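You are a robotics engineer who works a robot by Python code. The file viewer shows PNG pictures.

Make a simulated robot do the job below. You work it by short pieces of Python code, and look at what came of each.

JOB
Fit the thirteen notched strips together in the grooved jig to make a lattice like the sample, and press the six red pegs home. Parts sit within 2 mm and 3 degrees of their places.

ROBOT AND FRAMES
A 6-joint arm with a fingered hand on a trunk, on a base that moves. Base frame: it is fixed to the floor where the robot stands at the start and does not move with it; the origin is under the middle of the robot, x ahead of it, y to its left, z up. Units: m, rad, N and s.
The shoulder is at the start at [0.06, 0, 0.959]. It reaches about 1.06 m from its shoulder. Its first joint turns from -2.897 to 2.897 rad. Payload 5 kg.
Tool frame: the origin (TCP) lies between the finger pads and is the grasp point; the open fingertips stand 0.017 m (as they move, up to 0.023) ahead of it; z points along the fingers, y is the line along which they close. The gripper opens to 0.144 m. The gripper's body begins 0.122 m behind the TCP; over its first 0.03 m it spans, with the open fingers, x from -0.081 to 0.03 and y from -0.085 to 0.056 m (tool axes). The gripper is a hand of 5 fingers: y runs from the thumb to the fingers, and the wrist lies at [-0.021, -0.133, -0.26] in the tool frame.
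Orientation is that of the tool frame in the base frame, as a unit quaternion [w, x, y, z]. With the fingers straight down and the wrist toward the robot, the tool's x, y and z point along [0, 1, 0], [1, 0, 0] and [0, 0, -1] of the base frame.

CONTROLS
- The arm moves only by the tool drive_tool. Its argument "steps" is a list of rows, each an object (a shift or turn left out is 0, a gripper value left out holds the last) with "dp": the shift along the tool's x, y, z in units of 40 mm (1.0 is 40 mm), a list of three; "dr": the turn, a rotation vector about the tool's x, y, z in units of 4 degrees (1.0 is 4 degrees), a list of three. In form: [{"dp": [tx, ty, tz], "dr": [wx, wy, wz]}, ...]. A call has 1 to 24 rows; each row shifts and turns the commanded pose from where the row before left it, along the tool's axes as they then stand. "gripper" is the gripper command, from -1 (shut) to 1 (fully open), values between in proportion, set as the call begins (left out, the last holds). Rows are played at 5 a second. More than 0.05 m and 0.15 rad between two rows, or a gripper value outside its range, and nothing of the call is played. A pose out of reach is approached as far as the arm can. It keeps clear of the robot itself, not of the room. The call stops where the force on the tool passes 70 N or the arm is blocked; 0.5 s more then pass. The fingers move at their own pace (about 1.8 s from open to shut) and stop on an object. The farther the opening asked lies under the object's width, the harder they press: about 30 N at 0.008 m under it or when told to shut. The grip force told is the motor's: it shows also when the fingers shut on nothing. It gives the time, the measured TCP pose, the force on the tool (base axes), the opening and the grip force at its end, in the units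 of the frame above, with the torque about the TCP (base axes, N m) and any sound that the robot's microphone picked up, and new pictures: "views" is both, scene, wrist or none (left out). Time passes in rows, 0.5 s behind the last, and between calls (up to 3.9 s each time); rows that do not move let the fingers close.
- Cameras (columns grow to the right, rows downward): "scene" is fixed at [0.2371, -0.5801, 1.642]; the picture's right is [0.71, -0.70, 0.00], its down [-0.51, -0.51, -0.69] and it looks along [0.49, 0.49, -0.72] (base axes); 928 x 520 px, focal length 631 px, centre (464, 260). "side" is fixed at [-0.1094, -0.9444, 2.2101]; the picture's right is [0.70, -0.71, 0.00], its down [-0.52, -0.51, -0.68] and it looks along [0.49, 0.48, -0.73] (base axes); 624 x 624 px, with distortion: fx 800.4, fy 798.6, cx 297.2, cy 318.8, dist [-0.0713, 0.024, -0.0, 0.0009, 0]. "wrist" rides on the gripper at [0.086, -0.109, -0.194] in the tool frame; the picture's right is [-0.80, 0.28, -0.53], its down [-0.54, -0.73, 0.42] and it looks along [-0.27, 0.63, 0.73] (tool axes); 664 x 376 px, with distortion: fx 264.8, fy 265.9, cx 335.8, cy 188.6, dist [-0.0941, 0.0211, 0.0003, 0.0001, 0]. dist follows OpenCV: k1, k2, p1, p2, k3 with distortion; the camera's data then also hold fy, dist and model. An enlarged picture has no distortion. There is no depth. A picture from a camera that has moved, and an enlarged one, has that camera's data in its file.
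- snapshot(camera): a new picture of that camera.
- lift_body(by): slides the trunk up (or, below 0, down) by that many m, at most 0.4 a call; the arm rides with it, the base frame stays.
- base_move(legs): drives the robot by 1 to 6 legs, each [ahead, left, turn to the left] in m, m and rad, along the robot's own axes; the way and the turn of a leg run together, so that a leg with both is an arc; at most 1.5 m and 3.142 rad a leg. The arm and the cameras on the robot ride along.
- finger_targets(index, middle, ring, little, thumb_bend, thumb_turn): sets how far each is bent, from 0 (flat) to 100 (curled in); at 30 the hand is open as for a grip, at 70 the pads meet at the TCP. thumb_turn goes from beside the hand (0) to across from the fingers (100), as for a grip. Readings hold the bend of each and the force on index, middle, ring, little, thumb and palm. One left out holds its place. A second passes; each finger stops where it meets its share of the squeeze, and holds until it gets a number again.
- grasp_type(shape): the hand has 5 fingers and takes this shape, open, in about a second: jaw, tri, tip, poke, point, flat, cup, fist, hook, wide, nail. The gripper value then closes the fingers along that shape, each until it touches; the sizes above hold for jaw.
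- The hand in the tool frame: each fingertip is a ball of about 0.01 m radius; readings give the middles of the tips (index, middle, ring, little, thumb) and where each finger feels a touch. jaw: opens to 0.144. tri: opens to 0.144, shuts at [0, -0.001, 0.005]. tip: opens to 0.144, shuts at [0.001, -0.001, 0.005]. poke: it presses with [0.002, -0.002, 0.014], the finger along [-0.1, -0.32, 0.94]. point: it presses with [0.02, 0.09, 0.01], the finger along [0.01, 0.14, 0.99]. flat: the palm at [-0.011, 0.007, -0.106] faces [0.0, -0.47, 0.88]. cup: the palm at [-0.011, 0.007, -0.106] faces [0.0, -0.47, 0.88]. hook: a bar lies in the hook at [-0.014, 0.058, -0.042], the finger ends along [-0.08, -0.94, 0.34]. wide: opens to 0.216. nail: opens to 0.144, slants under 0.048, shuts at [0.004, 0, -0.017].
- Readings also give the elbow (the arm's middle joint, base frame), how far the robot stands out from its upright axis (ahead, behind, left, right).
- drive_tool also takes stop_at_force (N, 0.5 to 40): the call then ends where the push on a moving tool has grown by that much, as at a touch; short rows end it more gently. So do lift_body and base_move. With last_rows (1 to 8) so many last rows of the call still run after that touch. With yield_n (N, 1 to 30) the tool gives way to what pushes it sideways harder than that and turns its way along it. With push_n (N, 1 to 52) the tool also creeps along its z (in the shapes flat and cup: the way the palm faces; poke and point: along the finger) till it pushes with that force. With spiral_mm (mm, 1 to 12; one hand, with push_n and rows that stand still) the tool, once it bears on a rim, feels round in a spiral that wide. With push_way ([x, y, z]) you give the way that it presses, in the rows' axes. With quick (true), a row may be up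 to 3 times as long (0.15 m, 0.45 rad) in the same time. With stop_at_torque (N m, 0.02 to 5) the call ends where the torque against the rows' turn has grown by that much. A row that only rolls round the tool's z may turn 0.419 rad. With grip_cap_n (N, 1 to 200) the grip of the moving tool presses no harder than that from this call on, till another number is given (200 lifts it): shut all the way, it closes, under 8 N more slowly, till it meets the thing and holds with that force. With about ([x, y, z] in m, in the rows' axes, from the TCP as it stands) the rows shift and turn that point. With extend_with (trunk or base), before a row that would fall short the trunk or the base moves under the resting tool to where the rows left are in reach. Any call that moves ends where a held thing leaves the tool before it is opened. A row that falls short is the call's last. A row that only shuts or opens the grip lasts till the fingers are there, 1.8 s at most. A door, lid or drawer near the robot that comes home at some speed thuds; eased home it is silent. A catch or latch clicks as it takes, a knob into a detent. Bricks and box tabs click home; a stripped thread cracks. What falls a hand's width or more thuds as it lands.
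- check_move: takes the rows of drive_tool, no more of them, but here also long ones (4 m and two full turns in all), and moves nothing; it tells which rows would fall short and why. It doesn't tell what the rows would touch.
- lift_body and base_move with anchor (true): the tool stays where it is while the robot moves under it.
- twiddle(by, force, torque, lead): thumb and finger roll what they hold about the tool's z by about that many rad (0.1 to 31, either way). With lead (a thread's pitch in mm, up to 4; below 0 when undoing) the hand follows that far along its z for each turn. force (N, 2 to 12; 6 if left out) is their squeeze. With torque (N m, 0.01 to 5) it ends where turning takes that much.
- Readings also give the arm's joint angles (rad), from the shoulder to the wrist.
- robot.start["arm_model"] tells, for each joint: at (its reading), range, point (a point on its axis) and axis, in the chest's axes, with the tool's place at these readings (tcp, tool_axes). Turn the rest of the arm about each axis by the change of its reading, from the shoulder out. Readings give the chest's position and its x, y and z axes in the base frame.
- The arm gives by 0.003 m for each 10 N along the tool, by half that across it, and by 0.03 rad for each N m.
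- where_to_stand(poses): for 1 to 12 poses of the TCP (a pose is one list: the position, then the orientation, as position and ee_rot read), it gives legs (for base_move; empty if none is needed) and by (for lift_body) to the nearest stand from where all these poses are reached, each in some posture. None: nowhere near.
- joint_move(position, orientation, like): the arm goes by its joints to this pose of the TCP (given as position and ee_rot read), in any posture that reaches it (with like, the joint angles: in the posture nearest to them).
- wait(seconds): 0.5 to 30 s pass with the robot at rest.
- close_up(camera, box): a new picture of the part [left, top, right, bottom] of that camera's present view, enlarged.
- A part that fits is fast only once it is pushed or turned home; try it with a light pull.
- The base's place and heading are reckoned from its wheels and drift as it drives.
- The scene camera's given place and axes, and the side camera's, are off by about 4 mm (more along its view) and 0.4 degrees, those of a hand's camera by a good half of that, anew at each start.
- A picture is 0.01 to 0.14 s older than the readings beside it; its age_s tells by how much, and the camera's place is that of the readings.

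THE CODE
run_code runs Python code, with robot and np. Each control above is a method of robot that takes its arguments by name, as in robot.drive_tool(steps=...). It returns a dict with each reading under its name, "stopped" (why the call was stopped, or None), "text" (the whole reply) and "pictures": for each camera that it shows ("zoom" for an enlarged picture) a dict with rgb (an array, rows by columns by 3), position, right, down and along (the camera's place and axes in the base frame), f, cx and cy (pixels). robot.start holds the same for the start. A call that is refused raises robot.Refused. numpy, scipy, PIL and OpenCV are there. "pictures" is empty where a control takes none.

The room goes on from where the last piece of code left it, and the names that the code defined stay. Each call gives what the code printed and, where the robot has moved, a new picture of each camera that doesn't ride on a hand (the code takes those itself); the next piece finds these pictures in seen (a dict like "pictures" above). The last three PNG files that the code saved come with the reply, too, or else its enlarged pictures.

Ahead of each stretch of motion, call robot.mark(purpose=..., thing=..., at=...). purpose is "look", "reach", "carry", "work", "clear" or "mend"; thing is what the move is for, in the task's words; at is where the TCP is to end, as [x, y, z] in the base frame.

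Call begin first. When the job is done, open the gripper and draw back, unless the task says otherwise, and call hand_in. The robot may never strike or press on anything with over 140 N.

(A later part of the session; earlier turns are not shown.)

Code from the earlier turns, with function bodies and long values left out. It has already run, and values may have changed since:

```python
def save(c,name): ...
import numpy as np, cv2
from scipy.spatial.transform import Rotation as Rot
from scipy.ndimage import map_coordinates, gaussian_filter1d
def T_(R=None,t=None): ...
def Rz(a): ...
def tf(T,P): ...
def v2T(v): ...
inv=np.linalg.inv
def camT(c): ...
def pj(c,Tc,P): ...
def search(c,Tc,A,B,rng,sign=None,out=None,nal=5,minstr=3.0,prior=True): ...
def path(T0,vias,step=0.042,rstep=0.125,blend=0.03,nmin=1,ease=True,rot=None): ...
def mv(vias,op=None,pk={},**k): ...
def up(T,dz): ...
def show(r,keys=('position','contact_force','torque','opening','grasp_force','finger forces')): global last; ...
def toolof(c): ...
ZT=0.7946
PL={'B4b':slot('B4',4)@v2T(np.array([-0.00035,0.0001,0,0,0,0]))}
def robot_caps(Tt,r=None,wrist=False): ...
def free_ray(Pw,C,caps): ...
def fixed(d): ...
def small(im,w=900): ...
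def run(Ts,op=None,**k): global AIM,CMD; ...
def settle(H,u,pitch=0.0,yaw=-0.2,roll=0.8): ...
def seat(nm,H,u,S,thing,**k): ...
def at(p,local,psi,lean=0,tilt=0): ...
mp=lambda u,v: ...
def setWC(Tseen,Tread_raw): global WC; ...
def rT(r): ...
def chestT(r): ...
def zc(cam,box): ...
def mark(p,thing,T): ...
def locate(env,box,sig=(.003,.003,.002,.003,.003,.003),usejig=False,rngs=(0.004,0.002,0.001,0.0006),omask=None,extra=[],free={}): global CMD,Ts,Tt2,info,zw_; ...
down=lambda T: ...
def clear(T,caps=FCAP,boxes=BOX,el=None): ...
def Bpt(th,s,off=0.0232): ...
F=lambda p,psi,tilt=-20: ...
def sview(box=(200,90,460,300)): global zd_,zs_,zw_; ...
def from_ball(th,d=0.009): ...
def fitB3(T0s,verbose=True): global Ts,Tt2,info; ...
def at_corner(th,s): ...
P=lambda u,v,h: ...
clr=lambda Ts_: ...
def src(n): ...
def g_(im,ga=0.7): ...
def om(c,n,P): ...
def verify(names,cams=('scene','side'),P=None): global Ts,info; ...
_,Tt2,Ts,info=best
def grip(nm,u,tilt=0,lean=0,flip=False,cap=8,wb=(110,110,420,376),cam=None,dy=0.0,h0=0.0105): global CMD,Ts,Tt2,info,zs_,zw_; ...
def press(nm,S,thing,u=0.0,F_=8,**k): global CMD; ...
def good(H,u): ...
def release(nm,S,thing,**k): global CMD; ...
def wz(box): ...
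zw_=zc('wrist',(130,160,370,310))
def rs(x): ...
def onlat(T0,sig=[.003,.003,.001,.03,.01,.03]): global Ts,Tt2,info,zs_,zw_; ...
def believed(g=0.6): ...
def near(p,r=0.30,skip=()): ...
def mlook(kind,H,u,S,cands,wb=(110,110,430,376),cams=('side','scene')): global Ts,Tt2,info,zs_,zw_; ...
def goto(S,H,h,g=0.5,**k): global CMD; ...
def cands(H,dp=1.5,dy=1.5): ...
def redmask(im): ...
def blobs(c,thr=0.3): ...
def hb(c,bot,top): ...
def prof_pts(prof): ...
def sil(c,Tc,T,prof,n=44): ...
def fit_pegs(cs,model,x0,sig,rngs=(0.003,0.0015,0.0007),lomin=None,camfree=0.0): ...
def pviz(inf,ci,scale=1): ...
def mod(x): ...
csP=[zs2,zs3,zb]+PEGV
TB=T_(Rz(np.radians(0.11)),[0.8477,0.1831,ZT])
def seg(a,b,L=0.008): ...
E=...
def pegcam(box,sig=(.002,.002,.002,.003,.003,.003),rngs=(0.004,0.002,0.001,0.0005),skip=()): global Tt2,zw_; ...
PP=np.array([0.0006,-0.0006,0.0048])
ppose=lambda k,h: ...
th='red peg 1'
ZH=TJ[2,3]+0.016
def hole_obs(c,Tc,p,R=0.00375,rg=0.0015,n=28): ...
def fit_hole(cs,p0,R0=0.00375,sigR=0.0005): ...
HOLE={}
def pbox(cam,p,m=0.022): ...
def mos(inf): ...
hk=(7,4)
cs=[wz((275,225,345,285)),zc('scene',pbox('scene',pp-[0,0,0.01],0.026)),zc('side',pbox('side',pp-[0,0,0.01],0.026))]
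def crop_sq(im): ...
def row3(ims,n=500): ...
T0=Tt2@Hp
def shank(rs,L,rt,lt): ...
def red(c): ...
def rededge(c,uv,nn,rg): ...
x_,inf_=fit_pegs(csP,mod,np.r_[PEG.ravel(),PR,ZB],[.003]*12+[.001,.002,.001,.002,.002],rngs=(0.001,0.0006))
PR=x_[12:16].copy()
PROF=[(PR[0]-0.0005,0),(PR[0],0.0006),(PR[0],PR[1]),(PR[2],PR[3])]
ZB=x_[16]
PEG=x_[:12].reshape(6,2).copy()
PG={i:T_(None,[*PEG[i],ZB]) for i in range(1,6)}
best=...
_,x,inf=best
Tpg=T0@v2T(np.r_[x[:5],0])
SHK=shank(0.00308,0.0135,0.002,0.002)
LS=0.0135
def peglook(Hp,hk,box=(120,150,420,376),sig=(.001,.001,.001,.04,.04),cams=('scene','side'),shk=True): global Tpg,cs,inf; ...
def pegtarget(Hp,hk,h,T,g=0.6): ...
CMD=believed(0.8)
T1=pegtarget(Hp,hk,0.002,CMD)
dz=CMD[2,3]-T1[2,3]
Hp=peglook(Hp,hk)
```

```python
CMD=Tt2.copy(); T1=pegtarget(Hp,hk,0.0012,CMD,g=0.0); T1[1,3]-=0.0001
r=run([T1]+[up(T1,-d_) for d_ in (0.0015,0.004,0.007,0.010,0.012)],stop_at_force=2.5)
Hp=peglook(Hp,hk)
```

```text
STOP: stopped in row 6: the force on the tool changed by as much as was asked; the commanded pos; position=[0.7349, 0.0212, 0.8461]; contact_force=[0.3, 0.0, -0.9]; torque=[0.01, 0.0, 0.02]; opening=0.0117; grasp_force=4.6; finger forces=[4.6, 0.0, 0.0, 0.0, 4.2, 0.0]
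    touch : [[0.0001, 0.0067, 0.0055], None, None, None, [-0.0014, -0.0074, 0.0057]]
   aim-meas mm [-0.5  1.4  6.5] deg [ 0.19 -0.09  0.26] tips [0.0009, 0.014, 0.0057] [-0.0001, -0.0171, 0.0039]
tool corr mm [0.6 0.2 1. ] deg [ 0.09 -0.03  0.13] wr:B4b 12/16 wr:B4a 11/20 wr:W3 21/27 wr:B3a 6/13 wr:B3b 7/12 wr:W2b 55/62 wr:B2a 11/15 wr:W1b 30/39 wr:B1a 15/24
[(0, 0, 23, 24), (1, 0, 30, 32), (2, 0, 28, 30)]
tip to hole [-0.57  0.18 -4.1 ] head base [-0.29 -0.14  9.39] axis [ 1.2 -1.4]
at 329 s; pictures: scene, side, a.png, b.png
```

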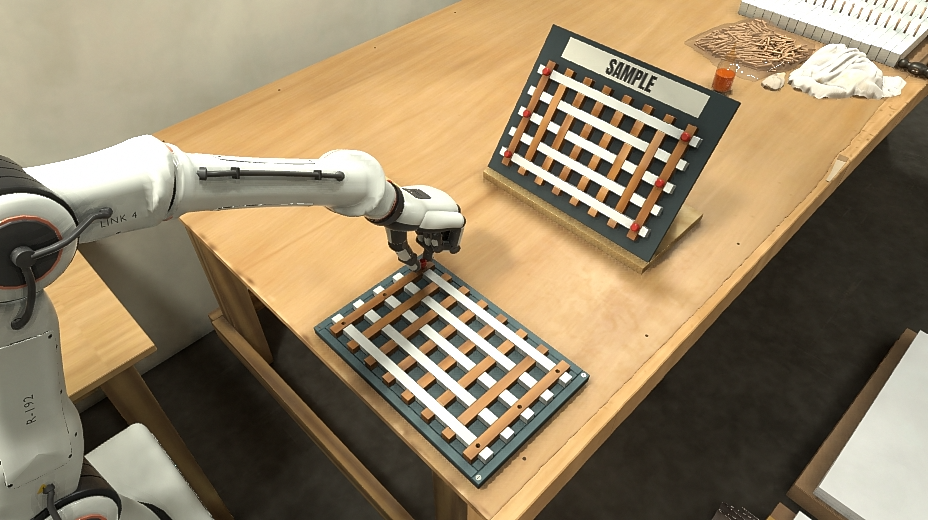

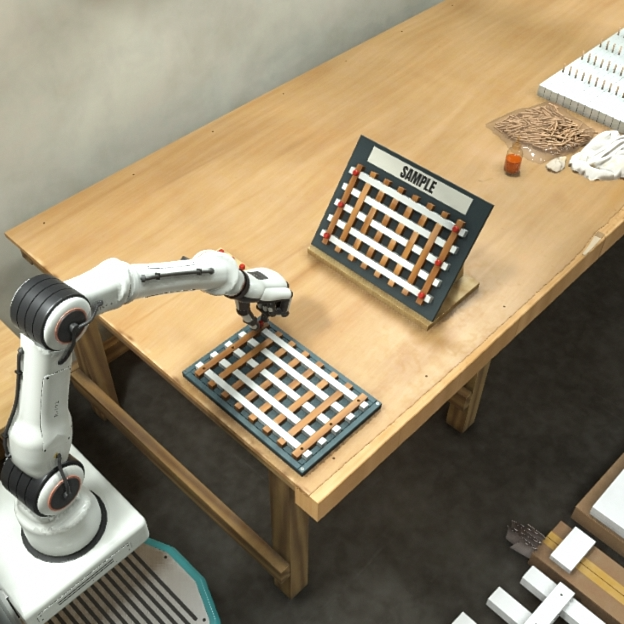

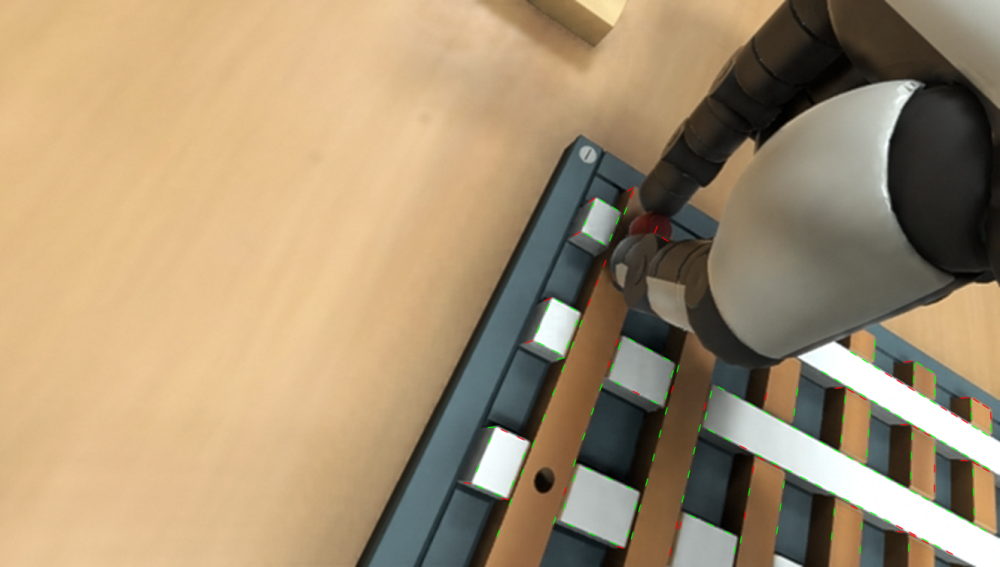

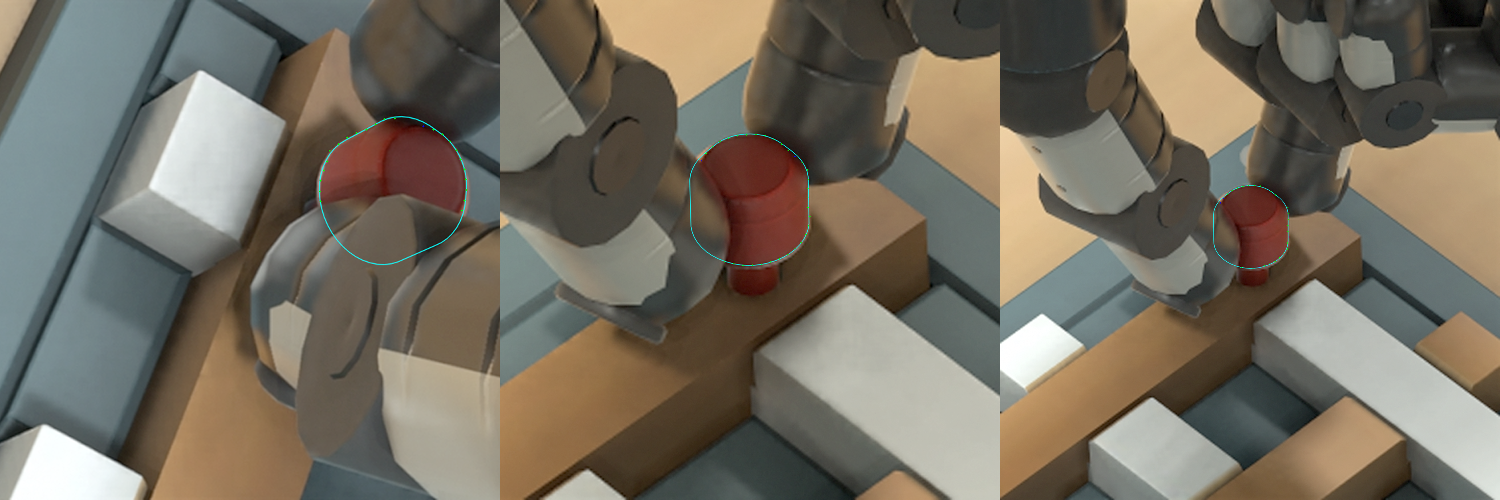

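```python
CMD=Tt2.copy(); mark('work',th+': press it home',up(CMD,-0.006))
r=run([up(CMD,-d_) for d_ in (0.0015,0.003,0.0045,0.006,0.0075)],stop_at_force=8)
print(r['text'][-300:])
Hp=peglook(Hp,hk,sig=(.001,.001,.003,.04,.04)); print('head base in hand',Hp[:3,3]*1e3)
```

```text
position=[0.7345, 0.0215, 0.8431]; contact_force=[0.6, 1.3, 2.8]; torque=[0.02, -0.02, 0.01]; opening=0.0096; grasp_force=7.9; finger forces=[8.7, 0.0, 0.0, 0.0, 7.9, 0.0]
    touch : [[-0.0008, 0.0071, 0.0053], None, None, None, [-0.002, -0.0075, 0.0041]]
   aim-meas mm [-0.3  1.7  4.6] deg [ 0.29 -0.13  0.18] tips [0.0009, 0.014, 0.0057] [-0.0003, -0.0156, 0.004]
a turn about the tool's z of: [0.0, 0.0]
trunk travel left (down, up): [-0.368, 0.222]
robot x, y, heading: [0.0564, -0.0589, 0.006]
stands out: [0.738, 0.319, 0.319, 0.319]
chest position: [0.0572, -0.0588, 0.9586]
chest axes: [[1.0, 0.0029, -0.0009], [-0.0029, 1.0, -0.0006], [0.0009, 0.0006, 1.0]]
tool corr mm [-0.8  0.9  0.7] deg [ 0.12 -0.22  0.15] wr:B4b 11/15 wr:B4a 10/20 wr:W3 21/26 wr:B3a 6/9 wr:B3b 8/13 wr:W2b 51/61 wr:B2a 11/13 wr:W1b 28/38 wr:B1a 15/22
[(0, 0, 20, 23), (1, 0, 29, 30), (2, 0, 25, 27)]
tip to hole [ 0.24 -0.41 -7.27] head base [ 0.61 -0.35  6.23] axis [1.6 0.3]
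head base in hand [-0.9391 -1.1927 13.2561]
at 330 s; pictures: scene, side, a.png, b.png
```

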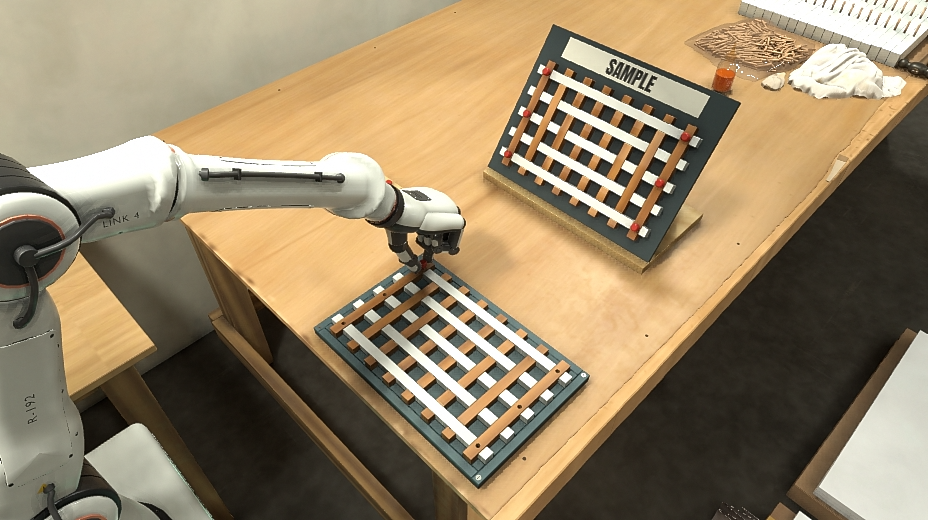

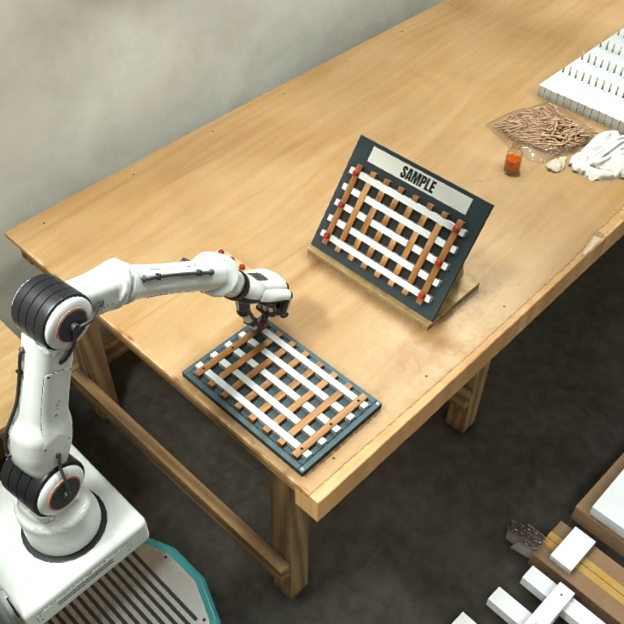

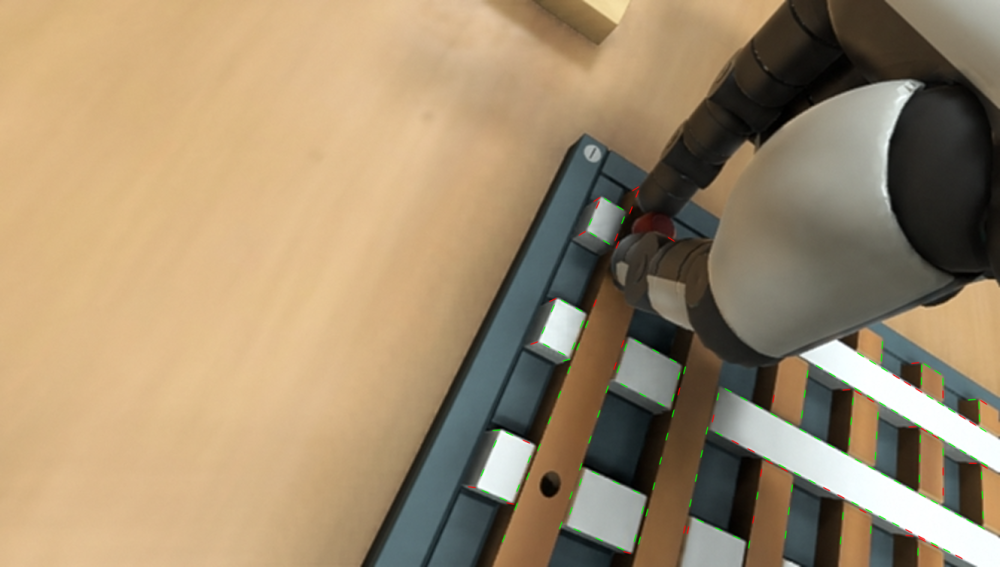

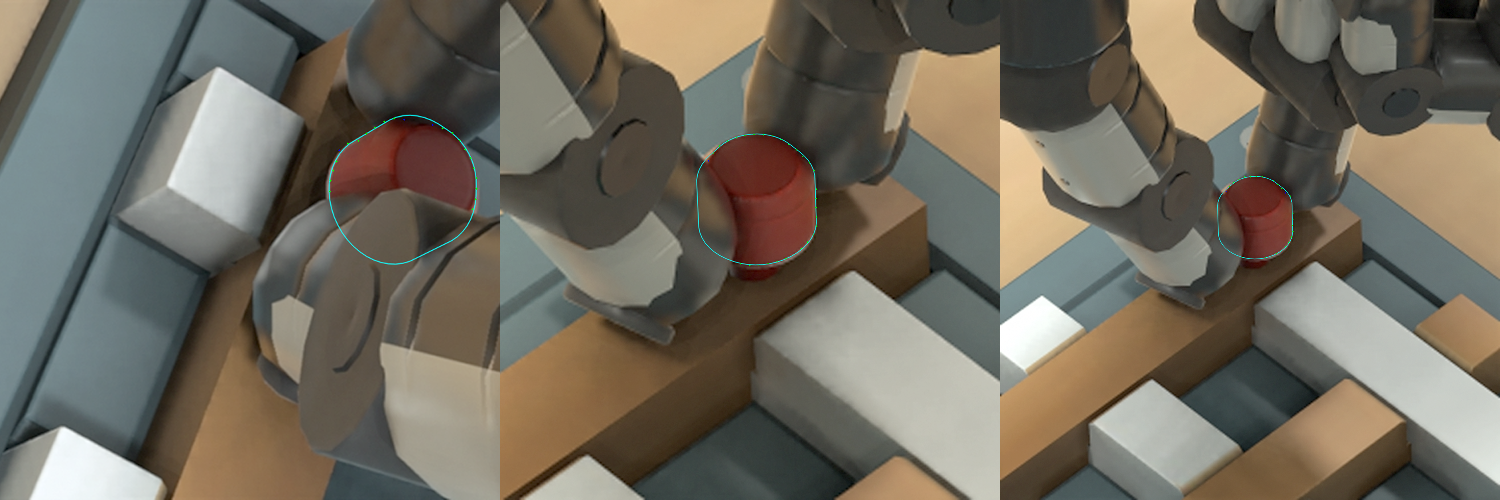

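```python
CMD=Tt2.copy()
r=run([CMD]*5,push_n=7,push_way=down(CMD))
print([ (k_,v_) for k_,v_ in r.items() if k_ in('sound','sounds')])
Hp=peglook(Hp,hk,sig=(.001,.001,.003,.04,.04)); print('head base in hand',Hp[:3,3]*1e3)
```

```text
position=[0.7351, 0.0221, 0.8404]; contact_force=[0.3, 0.8, 7.0]; torque=[0.0, 0.0, 0.02]; opening=0.0099; grasp_force=7.3; finger forces=[8.8, 0.0, 0.0, 0.0, 8.8, 0.1]
    mean force : [0.59, 0.5, 4.94]
    touch : [[-0.0005, 0.007, 0.0064], None, None, None, [-0.0024, -0.0081, 0.0046]]
   aim-meas mm [-0.4  2.  -1.3] deg [ 0.18 -0.24  0.14] tips [0.0009, 0.014, 0.0057] [0.0, -0.0172, 0.0028]
[]
tool corr mm [0.2 1.1 0.3] deg [ 0.08 -0.16  0.13] wr:B4b 11/14 wr:B4a 12/20 wr:W3 21/25 wr:B3a 6/9 wr:B3b 7/13 wr:W2b 50/60 wr:B2a 11/14 wr:W1b 27/38 wr:B1a 19/20
[(0, 0, 19, 22), (1, 0, 29, 30), (2, 0, 28, 28)]
tip to hole [ 0.58  0.05 -8.21] head base [ 0.91 -0.12  5.29] axis [ 1.4 -0.7]
head base in hand [-0.8499 -1.2683 12.7581]
at 332 s; pictures: scene, side, a.png, b.png
```

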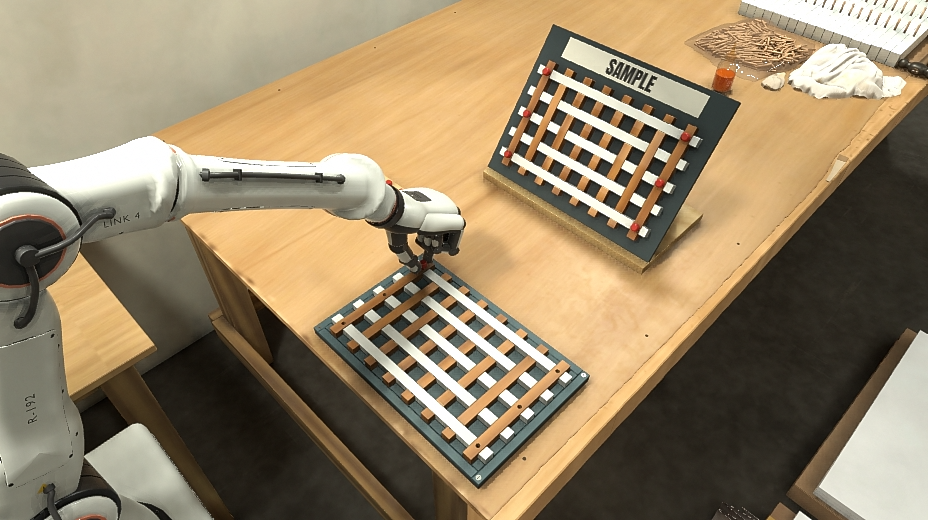

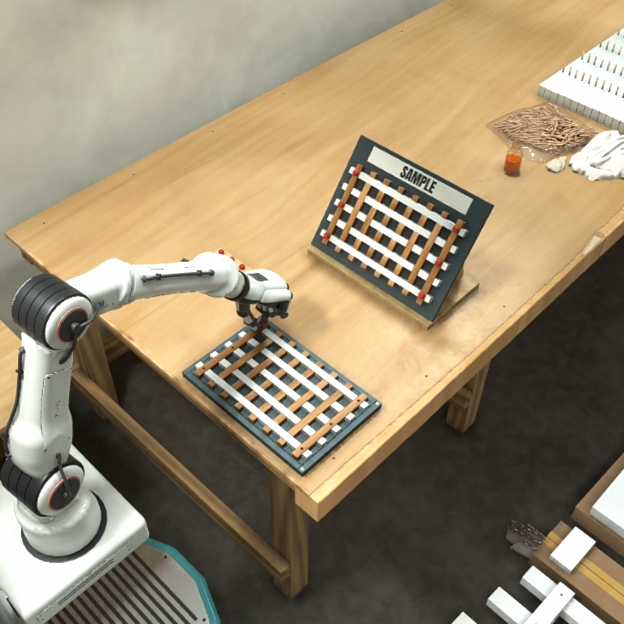

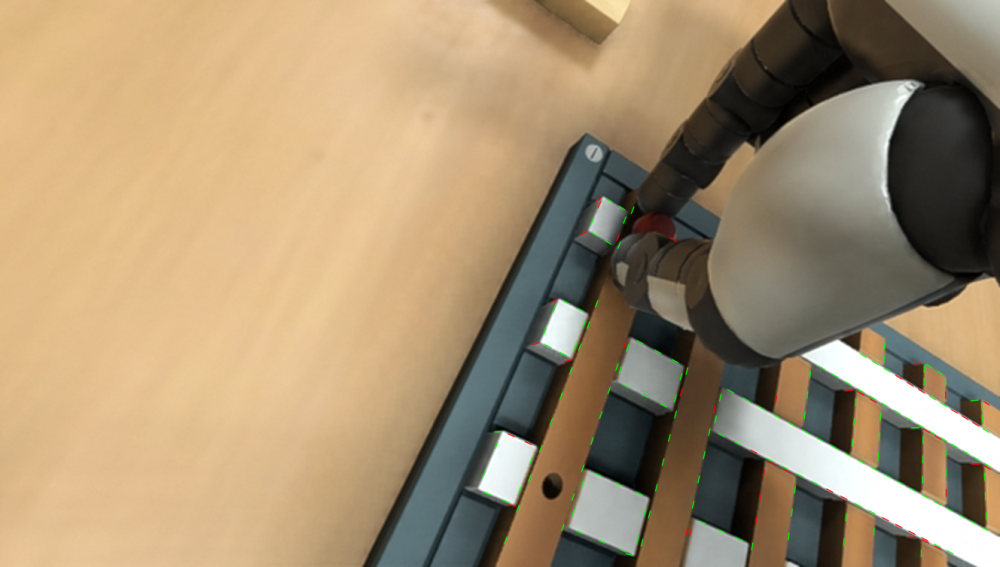

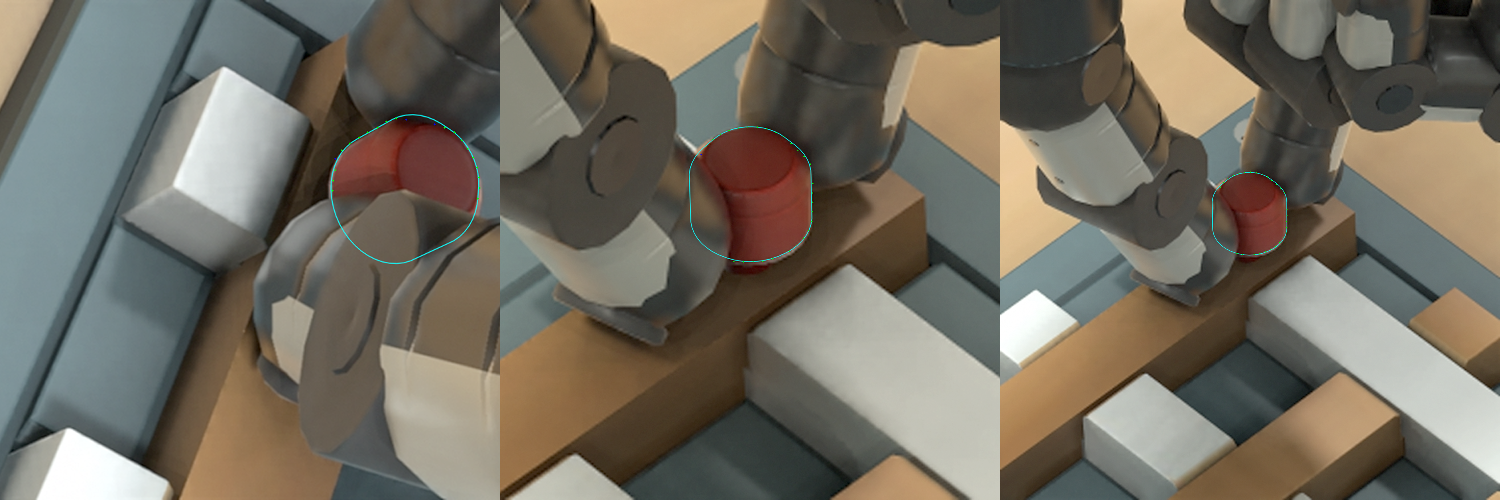

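```python
PEGIN={}
def pegrelease(hk):
    global CMD
    PEGIN[hk]=Tpg.copy(); CMD=Tt2.copy(); mark('clear',th,up(CMD,0.025))
    r=run([up(CMD,0.002)]*3,op=0.024); CMD=rT(r)
def pegreach(k,lift=0.03):
    global CMD
    mark('reach',th,ppose(k,0.0098)); T1=ppose(k,0.029); a_=up(CMD,lift); va=ppose(k,0.052); d_=a_[:3,3]-va[:3,3]; d_[2]=0; va[:3,3]+=d_/np.linalg.norm(d_)*0.022
    r=mv([a_,va,T1],pk=dict(blend=0.02,step=0.036))
    pegcam(pegbox(k)); CMD=believed(0.8); p=tf(inv(PG[k])@Tt2,PP); print('pinch in peg frame',np.round(p*1e3,1)); return p
def pegbox(k): return [(130,110,380,310),(130,110,380,310),(170,140,370,300),(210,165,370,295),(245,195,365,295),(265,215,365,295)][k]
def pegseen(hk,T0,sig=(.0007,.0007,.003,.03,.03)):
    cs=[zc(cm,pbox(cm,T0[:3,3],0.02)) for cm in('scene','side')]
    x,inf=fit_pegs(cs,lambda x:[(T0@v2T(np.r_[x,0]),PROF)],np.zeros(5),sig,rngs=(0.002,0.001,0.0006)); T=T0@v2T(np.r_[x,0])
    print(hk,'head base',np.round((T[:3,3]-HOLE[hk])*1e3,2),'axis',np.round(np.degrees(T[:2,2]),1),[(int((np.abs(e)<0.00025).sum()),len(e)) for e in inf['e']]); return T,cs,inf
pegrelease(hk)
k=1; th='red peg 2'
p=pegreach(k)
T_x,cs_,inf_=pegseen(hk,T_(None,HOLE[hk]+[0,0,0.0053])); save(row3([pviz(inf_,i,2) for i in range(2)]),'b.png')
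```

```text
position=[0.7355, 0.0205, 0.8398]; contact_force=[0.5, 0.7, 1.9]; torque=[0.0, 0.08, 0.0]; opening=0.0247; grasp_force=0.1; finger forces=[0.0, 0.0, 0.1, 0.1, 2.5, 0.0]
    mean force : [0.23, 0.71, 2.49]
    touch : [None, None, None, None, [0.005, -0.0266, 0.0167]]
   aim-meas mm [ 1.3  1.9 -2.5] deg [-0.01 -0.16  0.14] tips [0.0008, 0.0224, 0.0057] [0.0003, -0.0227, 0.0042]
position=[0.8449, 0.1276, 0.8495]; contact_force=[-0.9, 0.8, 0.4]; torque=[0.01, -0.04, -0.02]; opening=0.0236; grasp_force=0.1; finger forces=[0.0, 0.0, 0.0, 0.0, 0.0, 0.0]
   aim-meas mm [-0.6  2.6 -0.4] deg [-0.04  0.    0.04] tips [0.0009, 0.0226, 0.0061] [0.0003, -0.0227, 0.0042]
tool corr mm [ 0.6 -0.9 -0.3] deg [0.07 0.05 0.03] [(1, 9, 26), (2, 36, 44), (3, 38, 44), (4, 41, 44), (5, 40, 44), ('blk', 3, 31)]
   seen-aim mm [ 0.9 -0.7  1.4] deg [ 0.23  0.02 -0.  ]
pinch in peg frame [-0.6  0.9 27.6]
(7, 4) head base [ 0.05 -0.68  5.65] axis [ 1.3 -0.8] [(37, 40), (39, 43)]
at 335 s; pictures: scene, side, a.png, b.png
```

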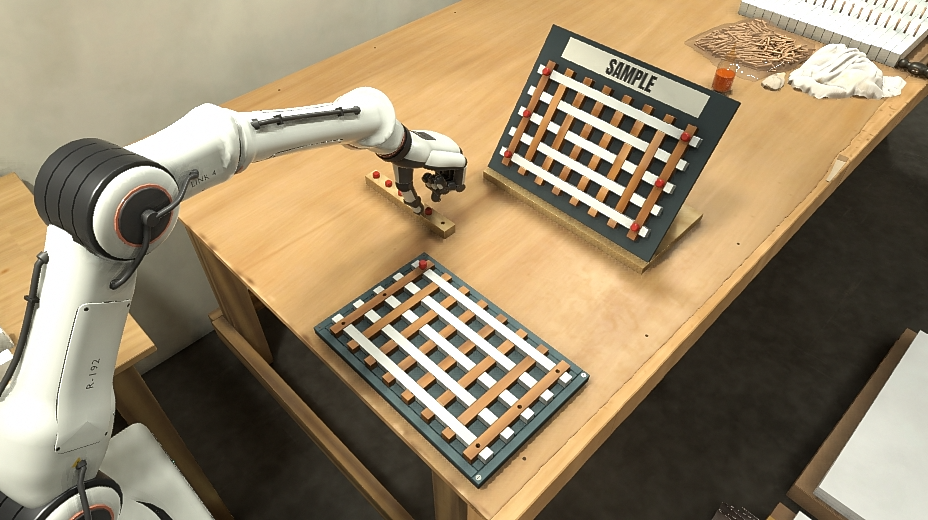

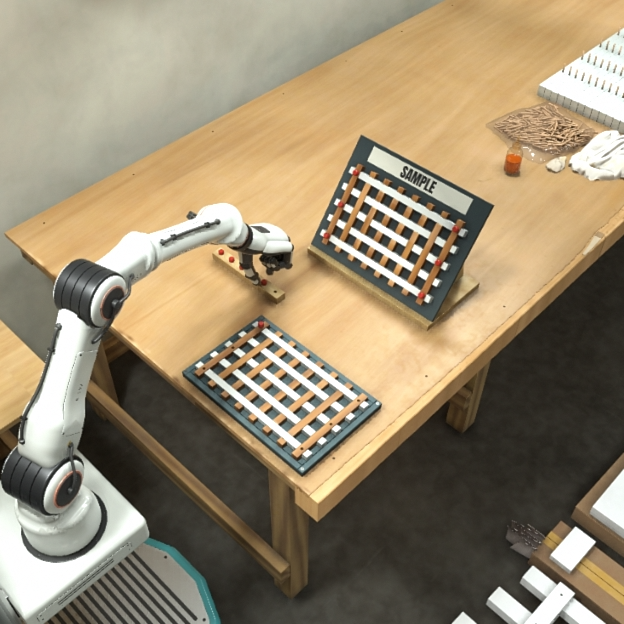

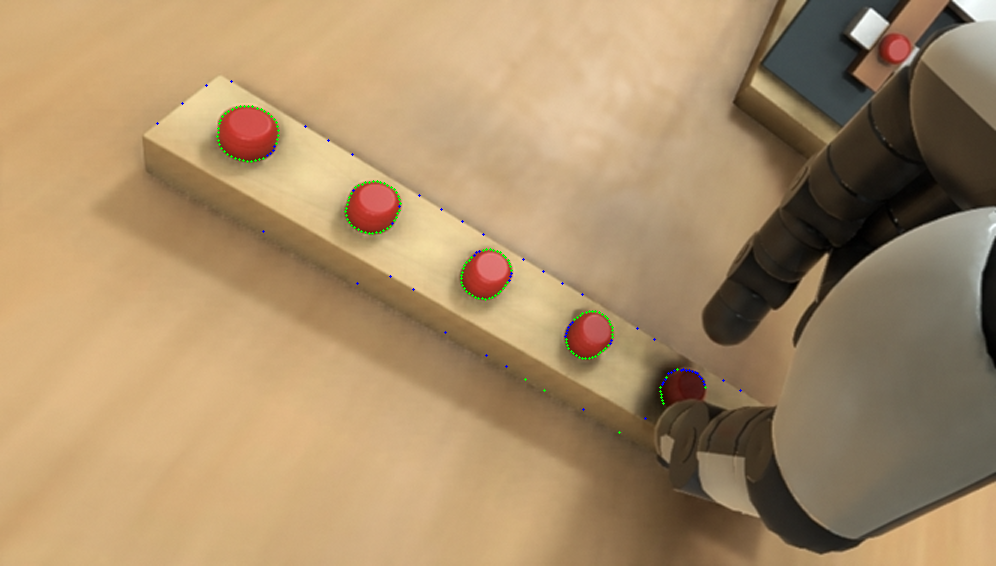

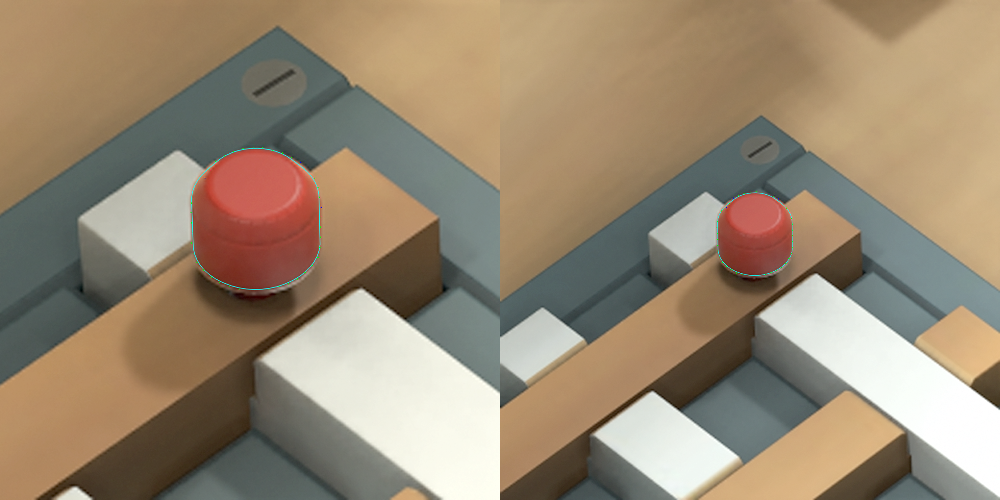

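```python
# tune the block's edges to this well-located view, for the later pegs
c=zw_; Tc=Tt2@inv(toolof(c))@camT(c); EA=[];EB=[]
for e_,dv in zip(E,([-1,0,0],[1,0,0],[0,1,0],[0,-1,0],[-1,0,0])):
    A_,B_=[tf(TB,s_) for s_ in seg(*e_,L=0.005)]; M=(A_+B_)/2; uv=pj(c,Tc,M); v=(uv[:,0]>5)&(uv[:,0]<659)&(uv[:,1]>5)&(uv[:,1]<371)&free_ray(M,Tc[:3,3],robot_caps(Tt2,wrist=True))
    if v.sum()<3: continue
    q,nn,stg,ok=search(c,Tc,A_[v],B_[v],4,None,None,minstr=0.7); e0=((q-uv[v])*nn).sum(1); j=((pj(c,Tc,M[v]+np.array(dv)*0.001)-uv[v])*nn).sum(1); off=(e0/j)[ok]
    print(dv,ok.sum(),np.round(np.percentile(off,[25,50,75]),2) if ok.any() else None,np.round(np.median(stg),1))
    if ok.sum()>=3 and np.subtract(*np.percentile(off,[75,25]))<0.5: EA.append(A_+np.array(dv)*np.median(off)*1e-3); EB.append(B_+np.array(dv)*np.median(off)*1e-3)
BA,BB=np.vstack(EA),np.vstack(EB)
def peggrip(k):
    global CMD,cs,inf
    Tg=ppose(k,0.0092); dz=CMD[2,3]-Tg[2,3]
    r=run([up(Tg,dz*f) for f in (0.8,0.52,0.25,0.06,0)],stop_at_force=3)
    pegcam(pegbox(k)); p=tf(inv(PG[k])@Tt2,PP); print('pinch in peg frame',np.round(p*1e3,1)); CMD=Tt2.copy()
    if p[2]>0.0105 or abs(p[1])>0.0014 or abs(p[0])>0.002:
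        Tg=CMD.copy(); Tg[:3,3]-=p-[0,0,0.0094]; r=run([Tg])
    r=run([CMD]*3,op=0.0,grip_cap_n=8)
    pegcam(pegbox(k),skip=(k,)); CMD=Tt2.copy(); Ti=inv(PG[k])@Tt2; bl=tf(Ti,np.array(last['fingertips'])[[0,4]])
    print('balls',np.round(bl*1e3,1).tolist())
    return inv(Tt2)@PG[k], (last['opening']>0.008 and bl[:,2].max()<0.0122 and abs(bl[:,1].mean())<0.0022)
def pegcarry(k,hk,Hp,psi=0,h=0.007):
    global CMD
    Tp=T_(Rz(np.radians(psi)),HOLE[hk])@inv(Hp); mark('carry',th,up(Tp,0.005))
    a_=up(CMD,0.019); b_=up(CMD,0.042); c_=up(Tp,0.038); d_=c_[:3,3]-b_[:3,3]; d_[2]=0; d_/=np.linalg.norm(d_); b_[:3,3]+=d_*0.01; c_[:3,3]-=d_*0.015
    r=run([up(CMD,0.005),up(CMD,0.013)]+path(up(CMD,0.013),[a_,b_,c_,up(Tp,LS+h)],step=0.03,blend=0.009)); PG.pop(k)
Hp,ok=peggrip(k); print(ok)
if ok:
    hk=(7,2); pegcarry(k,hk,Hp); Hp=peglook(Hp,hk)
```

```text
[-1, 0, 0] 35 [0.87 0.97 1.02] 19.5
[1, 0, 0] 40 [0.68 0.71 0.76] 13.9
[0, 1, 0] 5 [-0.32 -0.28 -0.26] 13.5
[-1, 0, 0] 37 [-1.09 -0.56  1.13] 2.7
position=[0.846, 0.1261, 0.83]; contact_force=[-0.2, -0.4, 0.5]; torque=[0.0, 0.0, 0.0]; opening=0.0236; grasp_force=0.1; finger forces=[0.1, 0.1, 0.1, 0.0, 0.5, 0.0]
    touch : [None, None, None, None, [0.0002, -0.0169, 0.0128]]
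   aim-meas mm [ 0.9  1.5 -0.1] deg [0.04 0.08 0.04] tips [0.0009, 0.0226, 0.0061] [0.0001, -0.0239, 0.004]
tool corr mm [-0.2  0.2  0.8] deg [-0.02  0.08  0.06] [(1, 12, 18), (2, 39, 44), (3, 43, 44), (4, 39, 44), (5, 41, 44), ('blk', 59, 62)]
pinch in peg frame [1.  0.6 9.4]
position=[0.8469, 0.1275, 0.8307]; contact_force=[-0.5, 0.6, 3.0]; torque=[-0.02, 0.02, -0.01]; opening=0.0147; grasp_force=8.0; finger forces=[5.6, 0.0, 0.1, 0.1, 7.3, 0.1]
    mean force : [-0.68, -0.25, 1.53]
    touch : [[-0.0001, 0.0072, 0.0072], None, None, None, [0.0005, -0.0113, 0.0077]]
   aim-meas mm [0.1 1.6 0.3] deg [0.14 0.12 0.02] tips [0.0025, 0.014, 0.0055] [-0.0001, -0.0176, 0.0045]
tool corr mm [ 1.  -0.3  1.1] deg [0.03 0.08 0.04] [(2, 37, 44), (3, 43, 44), (4, 39, 44), (5, 42, 44), ('blk', 60, 62)]
balls [[15.4, 2.5, 10.3], [-16.2, -0.1, 10.5]]
True
STOP: stopped in row 4: the held thing left the tool; the commanded pose is now the measured one; position=[0.8443, 0.128, 0.8503]; contact_force=[0.4, -0.1, 0.5]; torque=[0.01, 0.02, 0.02]; opening=0.0015; grasp_force=0.4; finger forces=[0.0, 0.0, 0.0, 0.0, 0.0, 0.0]
   aim-meas mm [-106.5 -195.8  -13. ] deg [0.08 0.12 0.08] tips [0.0018, 0.011, 0.0056] [-0.0001, -0.0123, 0.0035]
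tool corr mm [0. 0. 0.] deg [0. 0. 0.] 
[]
tip to hole [198.14 106.11  -1.52] head base [198.14 106.1   11.98] axis [ 0. -0.]
at 339 s; pictures: scene, side, a.png, b.png
```

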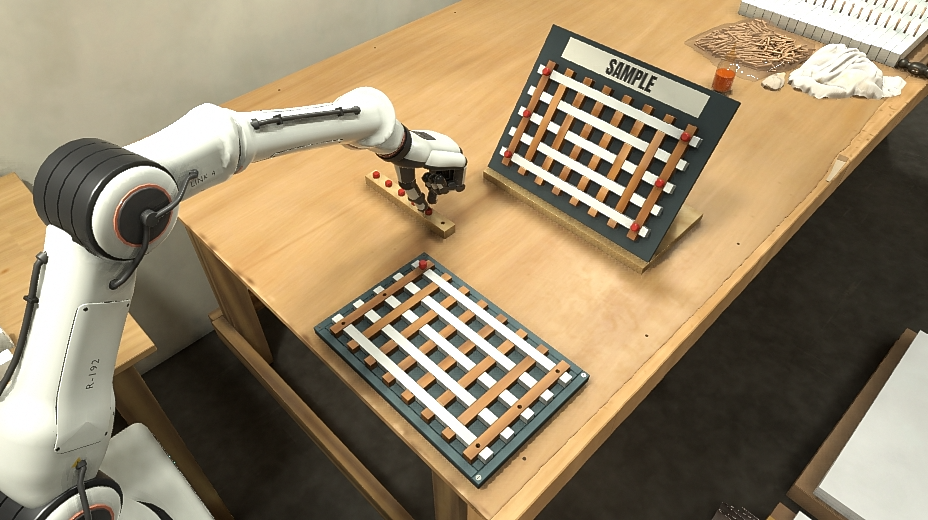

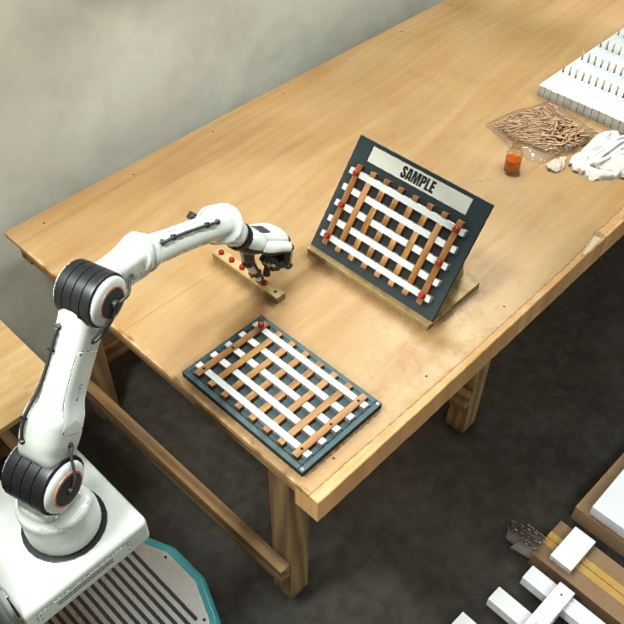

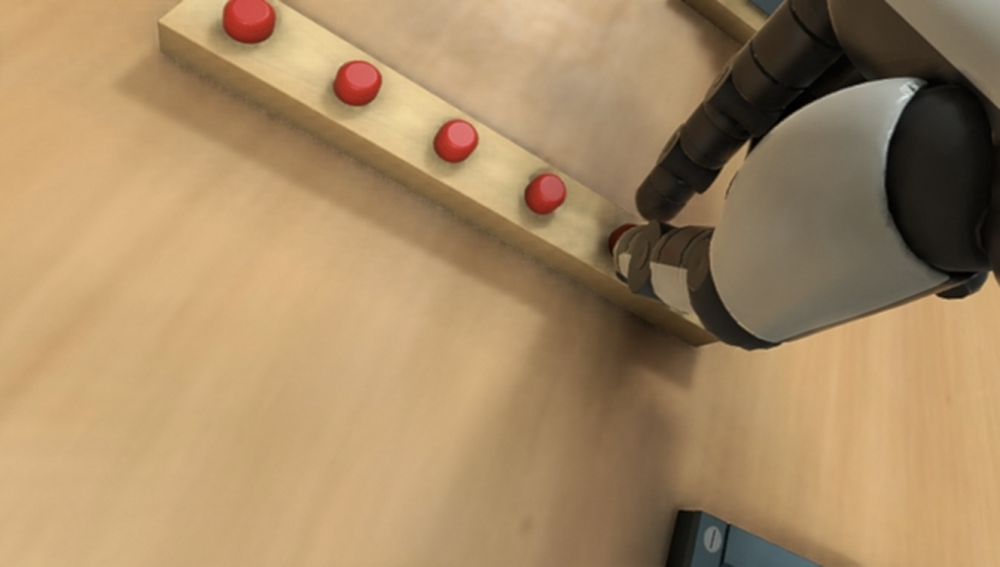

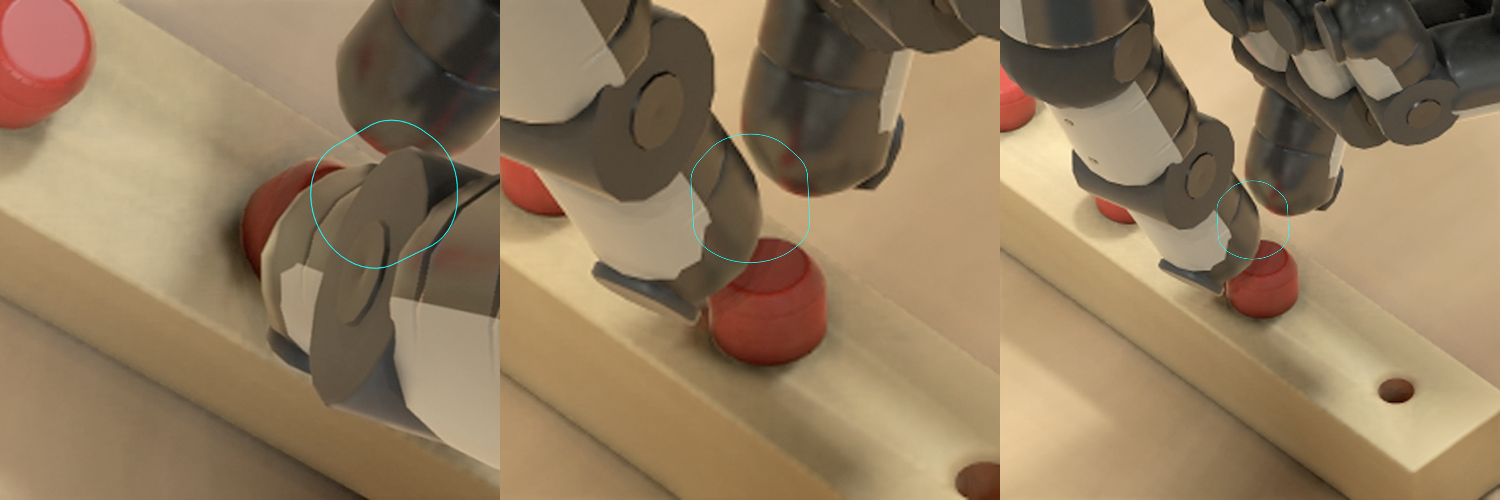

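```python
PG[1]=T_(None,[*PEG[1],ZB]); PP=np.array([0.0012,-0.0010,0.0048]); PTILT=0.3
mark('mend',th+': grip it again',ppose(k,0.009))
pegcam(pegbox(k),skip=(k,)); CMD=Tt2.copy()
Tg=ppose(k,0.0098); dz=CMD[2,3]-Tg[2,3]
r=run([up(Tg,dz*f) for f in (1.0,0.95,0.75,0.5,0.25,0.06,0)],op=0.024,stop_at_force=3)
pegcam(pegbox(k)); p=tf(inv(PG[k])@Tt2,PP); print('pinch in peg frame',np.round(p*1e3,1)); CMD=Tt2.copy()
```

```text
tool corr mm [-0.   0.3  0.1] deg [ 0.05 -0.   -0.02] [(2, 35, 44), (3, 32, 44), (4, 31, 44), (5, 41, 44), ('blk', 63, 67)]
position=[0.8453, 0.1259, 0.8298]; contact_force=[1.2, 0.3, -0.2]; torque=[0.03, -0.01, -0.01]; opening=0.0248; grasp_force=0.0; finger forces=[0.1, 0.0, 0.0, 0.1, 0.0, 0.0]
   aim-meas mm [ 0.5  2.8 -1. ] deg [ 0.14 -0.   -0.12] tips [0.0006, 0.0208, 0.0064] [0.0005, -0.0234, 0.0038]
tool corr mm [-0.5  0.4  0.4] deg [-0.01  0.13 -0.04] [(2, 35, 44), (3, 38, 44), (4, 36, 44), (5, 42, 44), (1, 7, 18), ('blk', 63, 64)]
pinch in peg frame [-0.8  0.1  9.5]
at 341 s; pictures: scene, side, a.png
```

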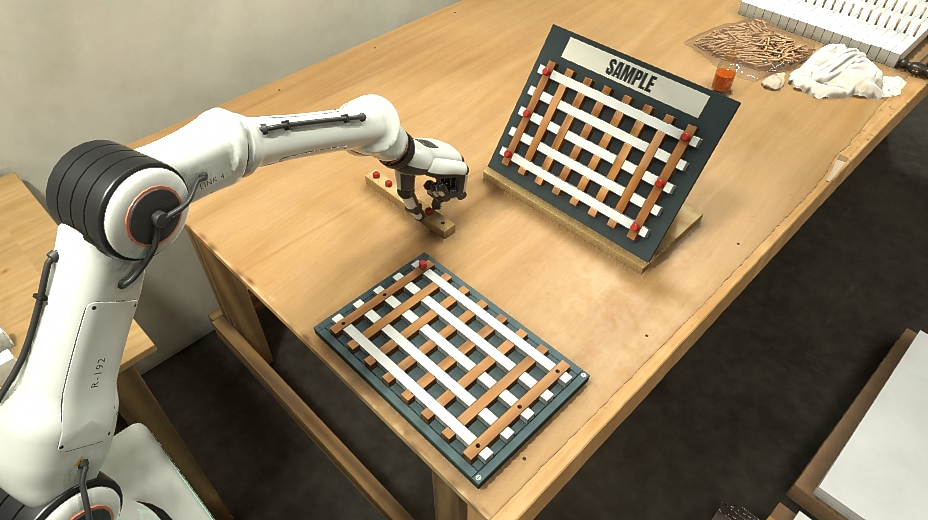

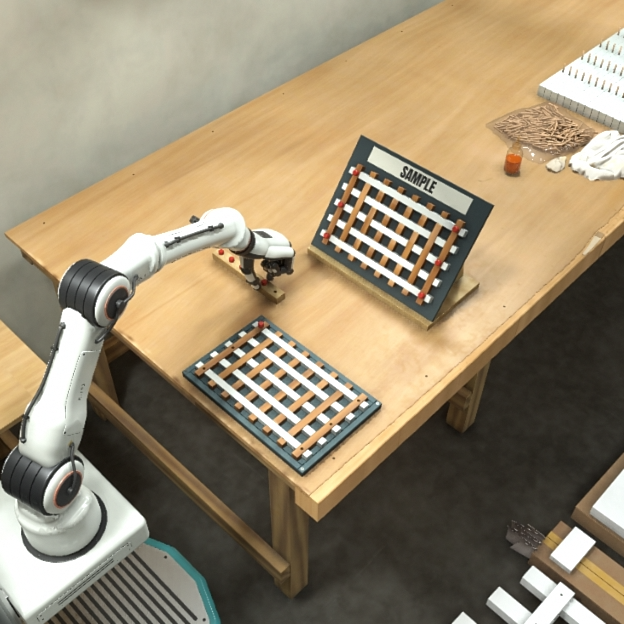

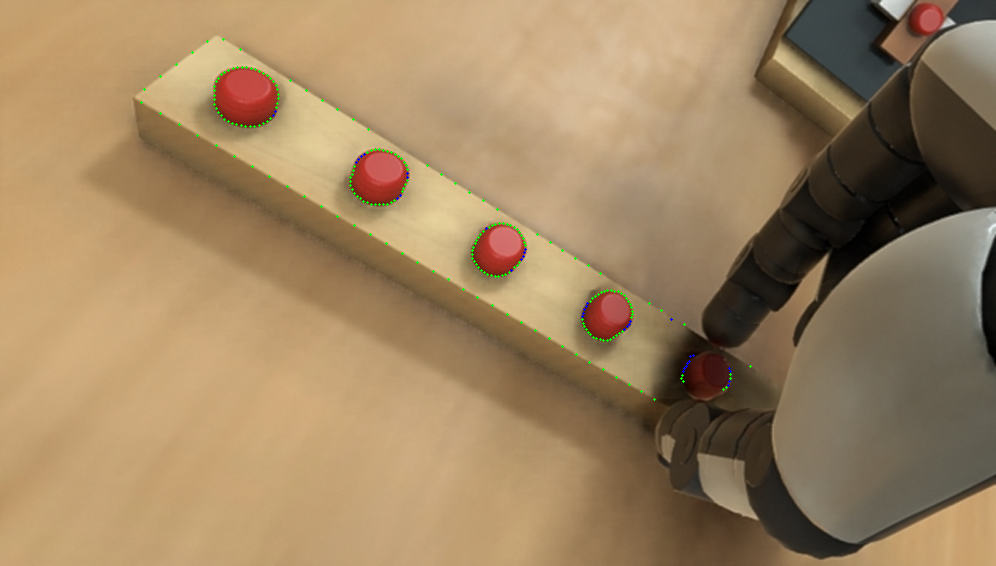

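```python
def pegstate(k):
    global CMD
    pegcam(pegbox(k),skip=(k,)); CMD=Tt2.copy(); Ti=inv(PG[k])@Tt2; bl=tf(Ti,np.array(last['fingertips'])[[0,4]])
    print('balls',np.round(bl*1e3,1).tolist(),'touch',[np.round(tf(Ti,t_)*1e3,1).tolist() for t_ in last.get('touch',[]) if t_]); return bl
r=run([CMD]*5,op=0.0,grip_cap_n=8,push_n=8,push_way=down(CMD))
bl=pegstate(k)
z_=zc('scene',pbox('scene',PG[k][:3,3]+[0,0,0.006],0.024)); z2=zc('side',pbox('side',PG[k][:3,3]+[0,0,0.006],0.024)); save(row3([wz((275,225,345,285))['rgb'],z_['rgb'],z2['rgb']]),'b.png')
```

```text
position=[0.8461, 0.1274, 0.8308]; contact_force=[-3.0, 1.2, 8.0]; torque=[0.01, 0.07, 0.0]; opening=0.009; grasp_force=7.8; finger forces=[7.9, 0.1, 0.0, 0.0, 12.9, 0.1]
    mean force : [-3.61, 0.29, 9.08]
    touch : [[-0.0001, 0.0098, 0.0089], None, None, None, [-0.0013, -0.0095, 0.009]]
   aim-meas mm [-0.9  1.1  0.3] deg [-0.11  0.03 -0.13] tips [0.001, 0.0168, 0.0056] [-0.0003, -0.014, 0.0038]
tool corr mm [ 0.1  1.  -1.5] deg [ 0.01  0.06 -0.06] [(2, 36, 44), (3, 33, 44), (4, 41, 44), (5, 43, 44), ('blk', 62, 65)]
balls [[17.2, 0.3, 9.8], [-13.6, -1.0, 11.6]] touch [[10.2, -0.8, 6.5], [-9.1, -2.0, 6.4]]
at 343 s; pictures: scene, side, a.png, b.png
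```

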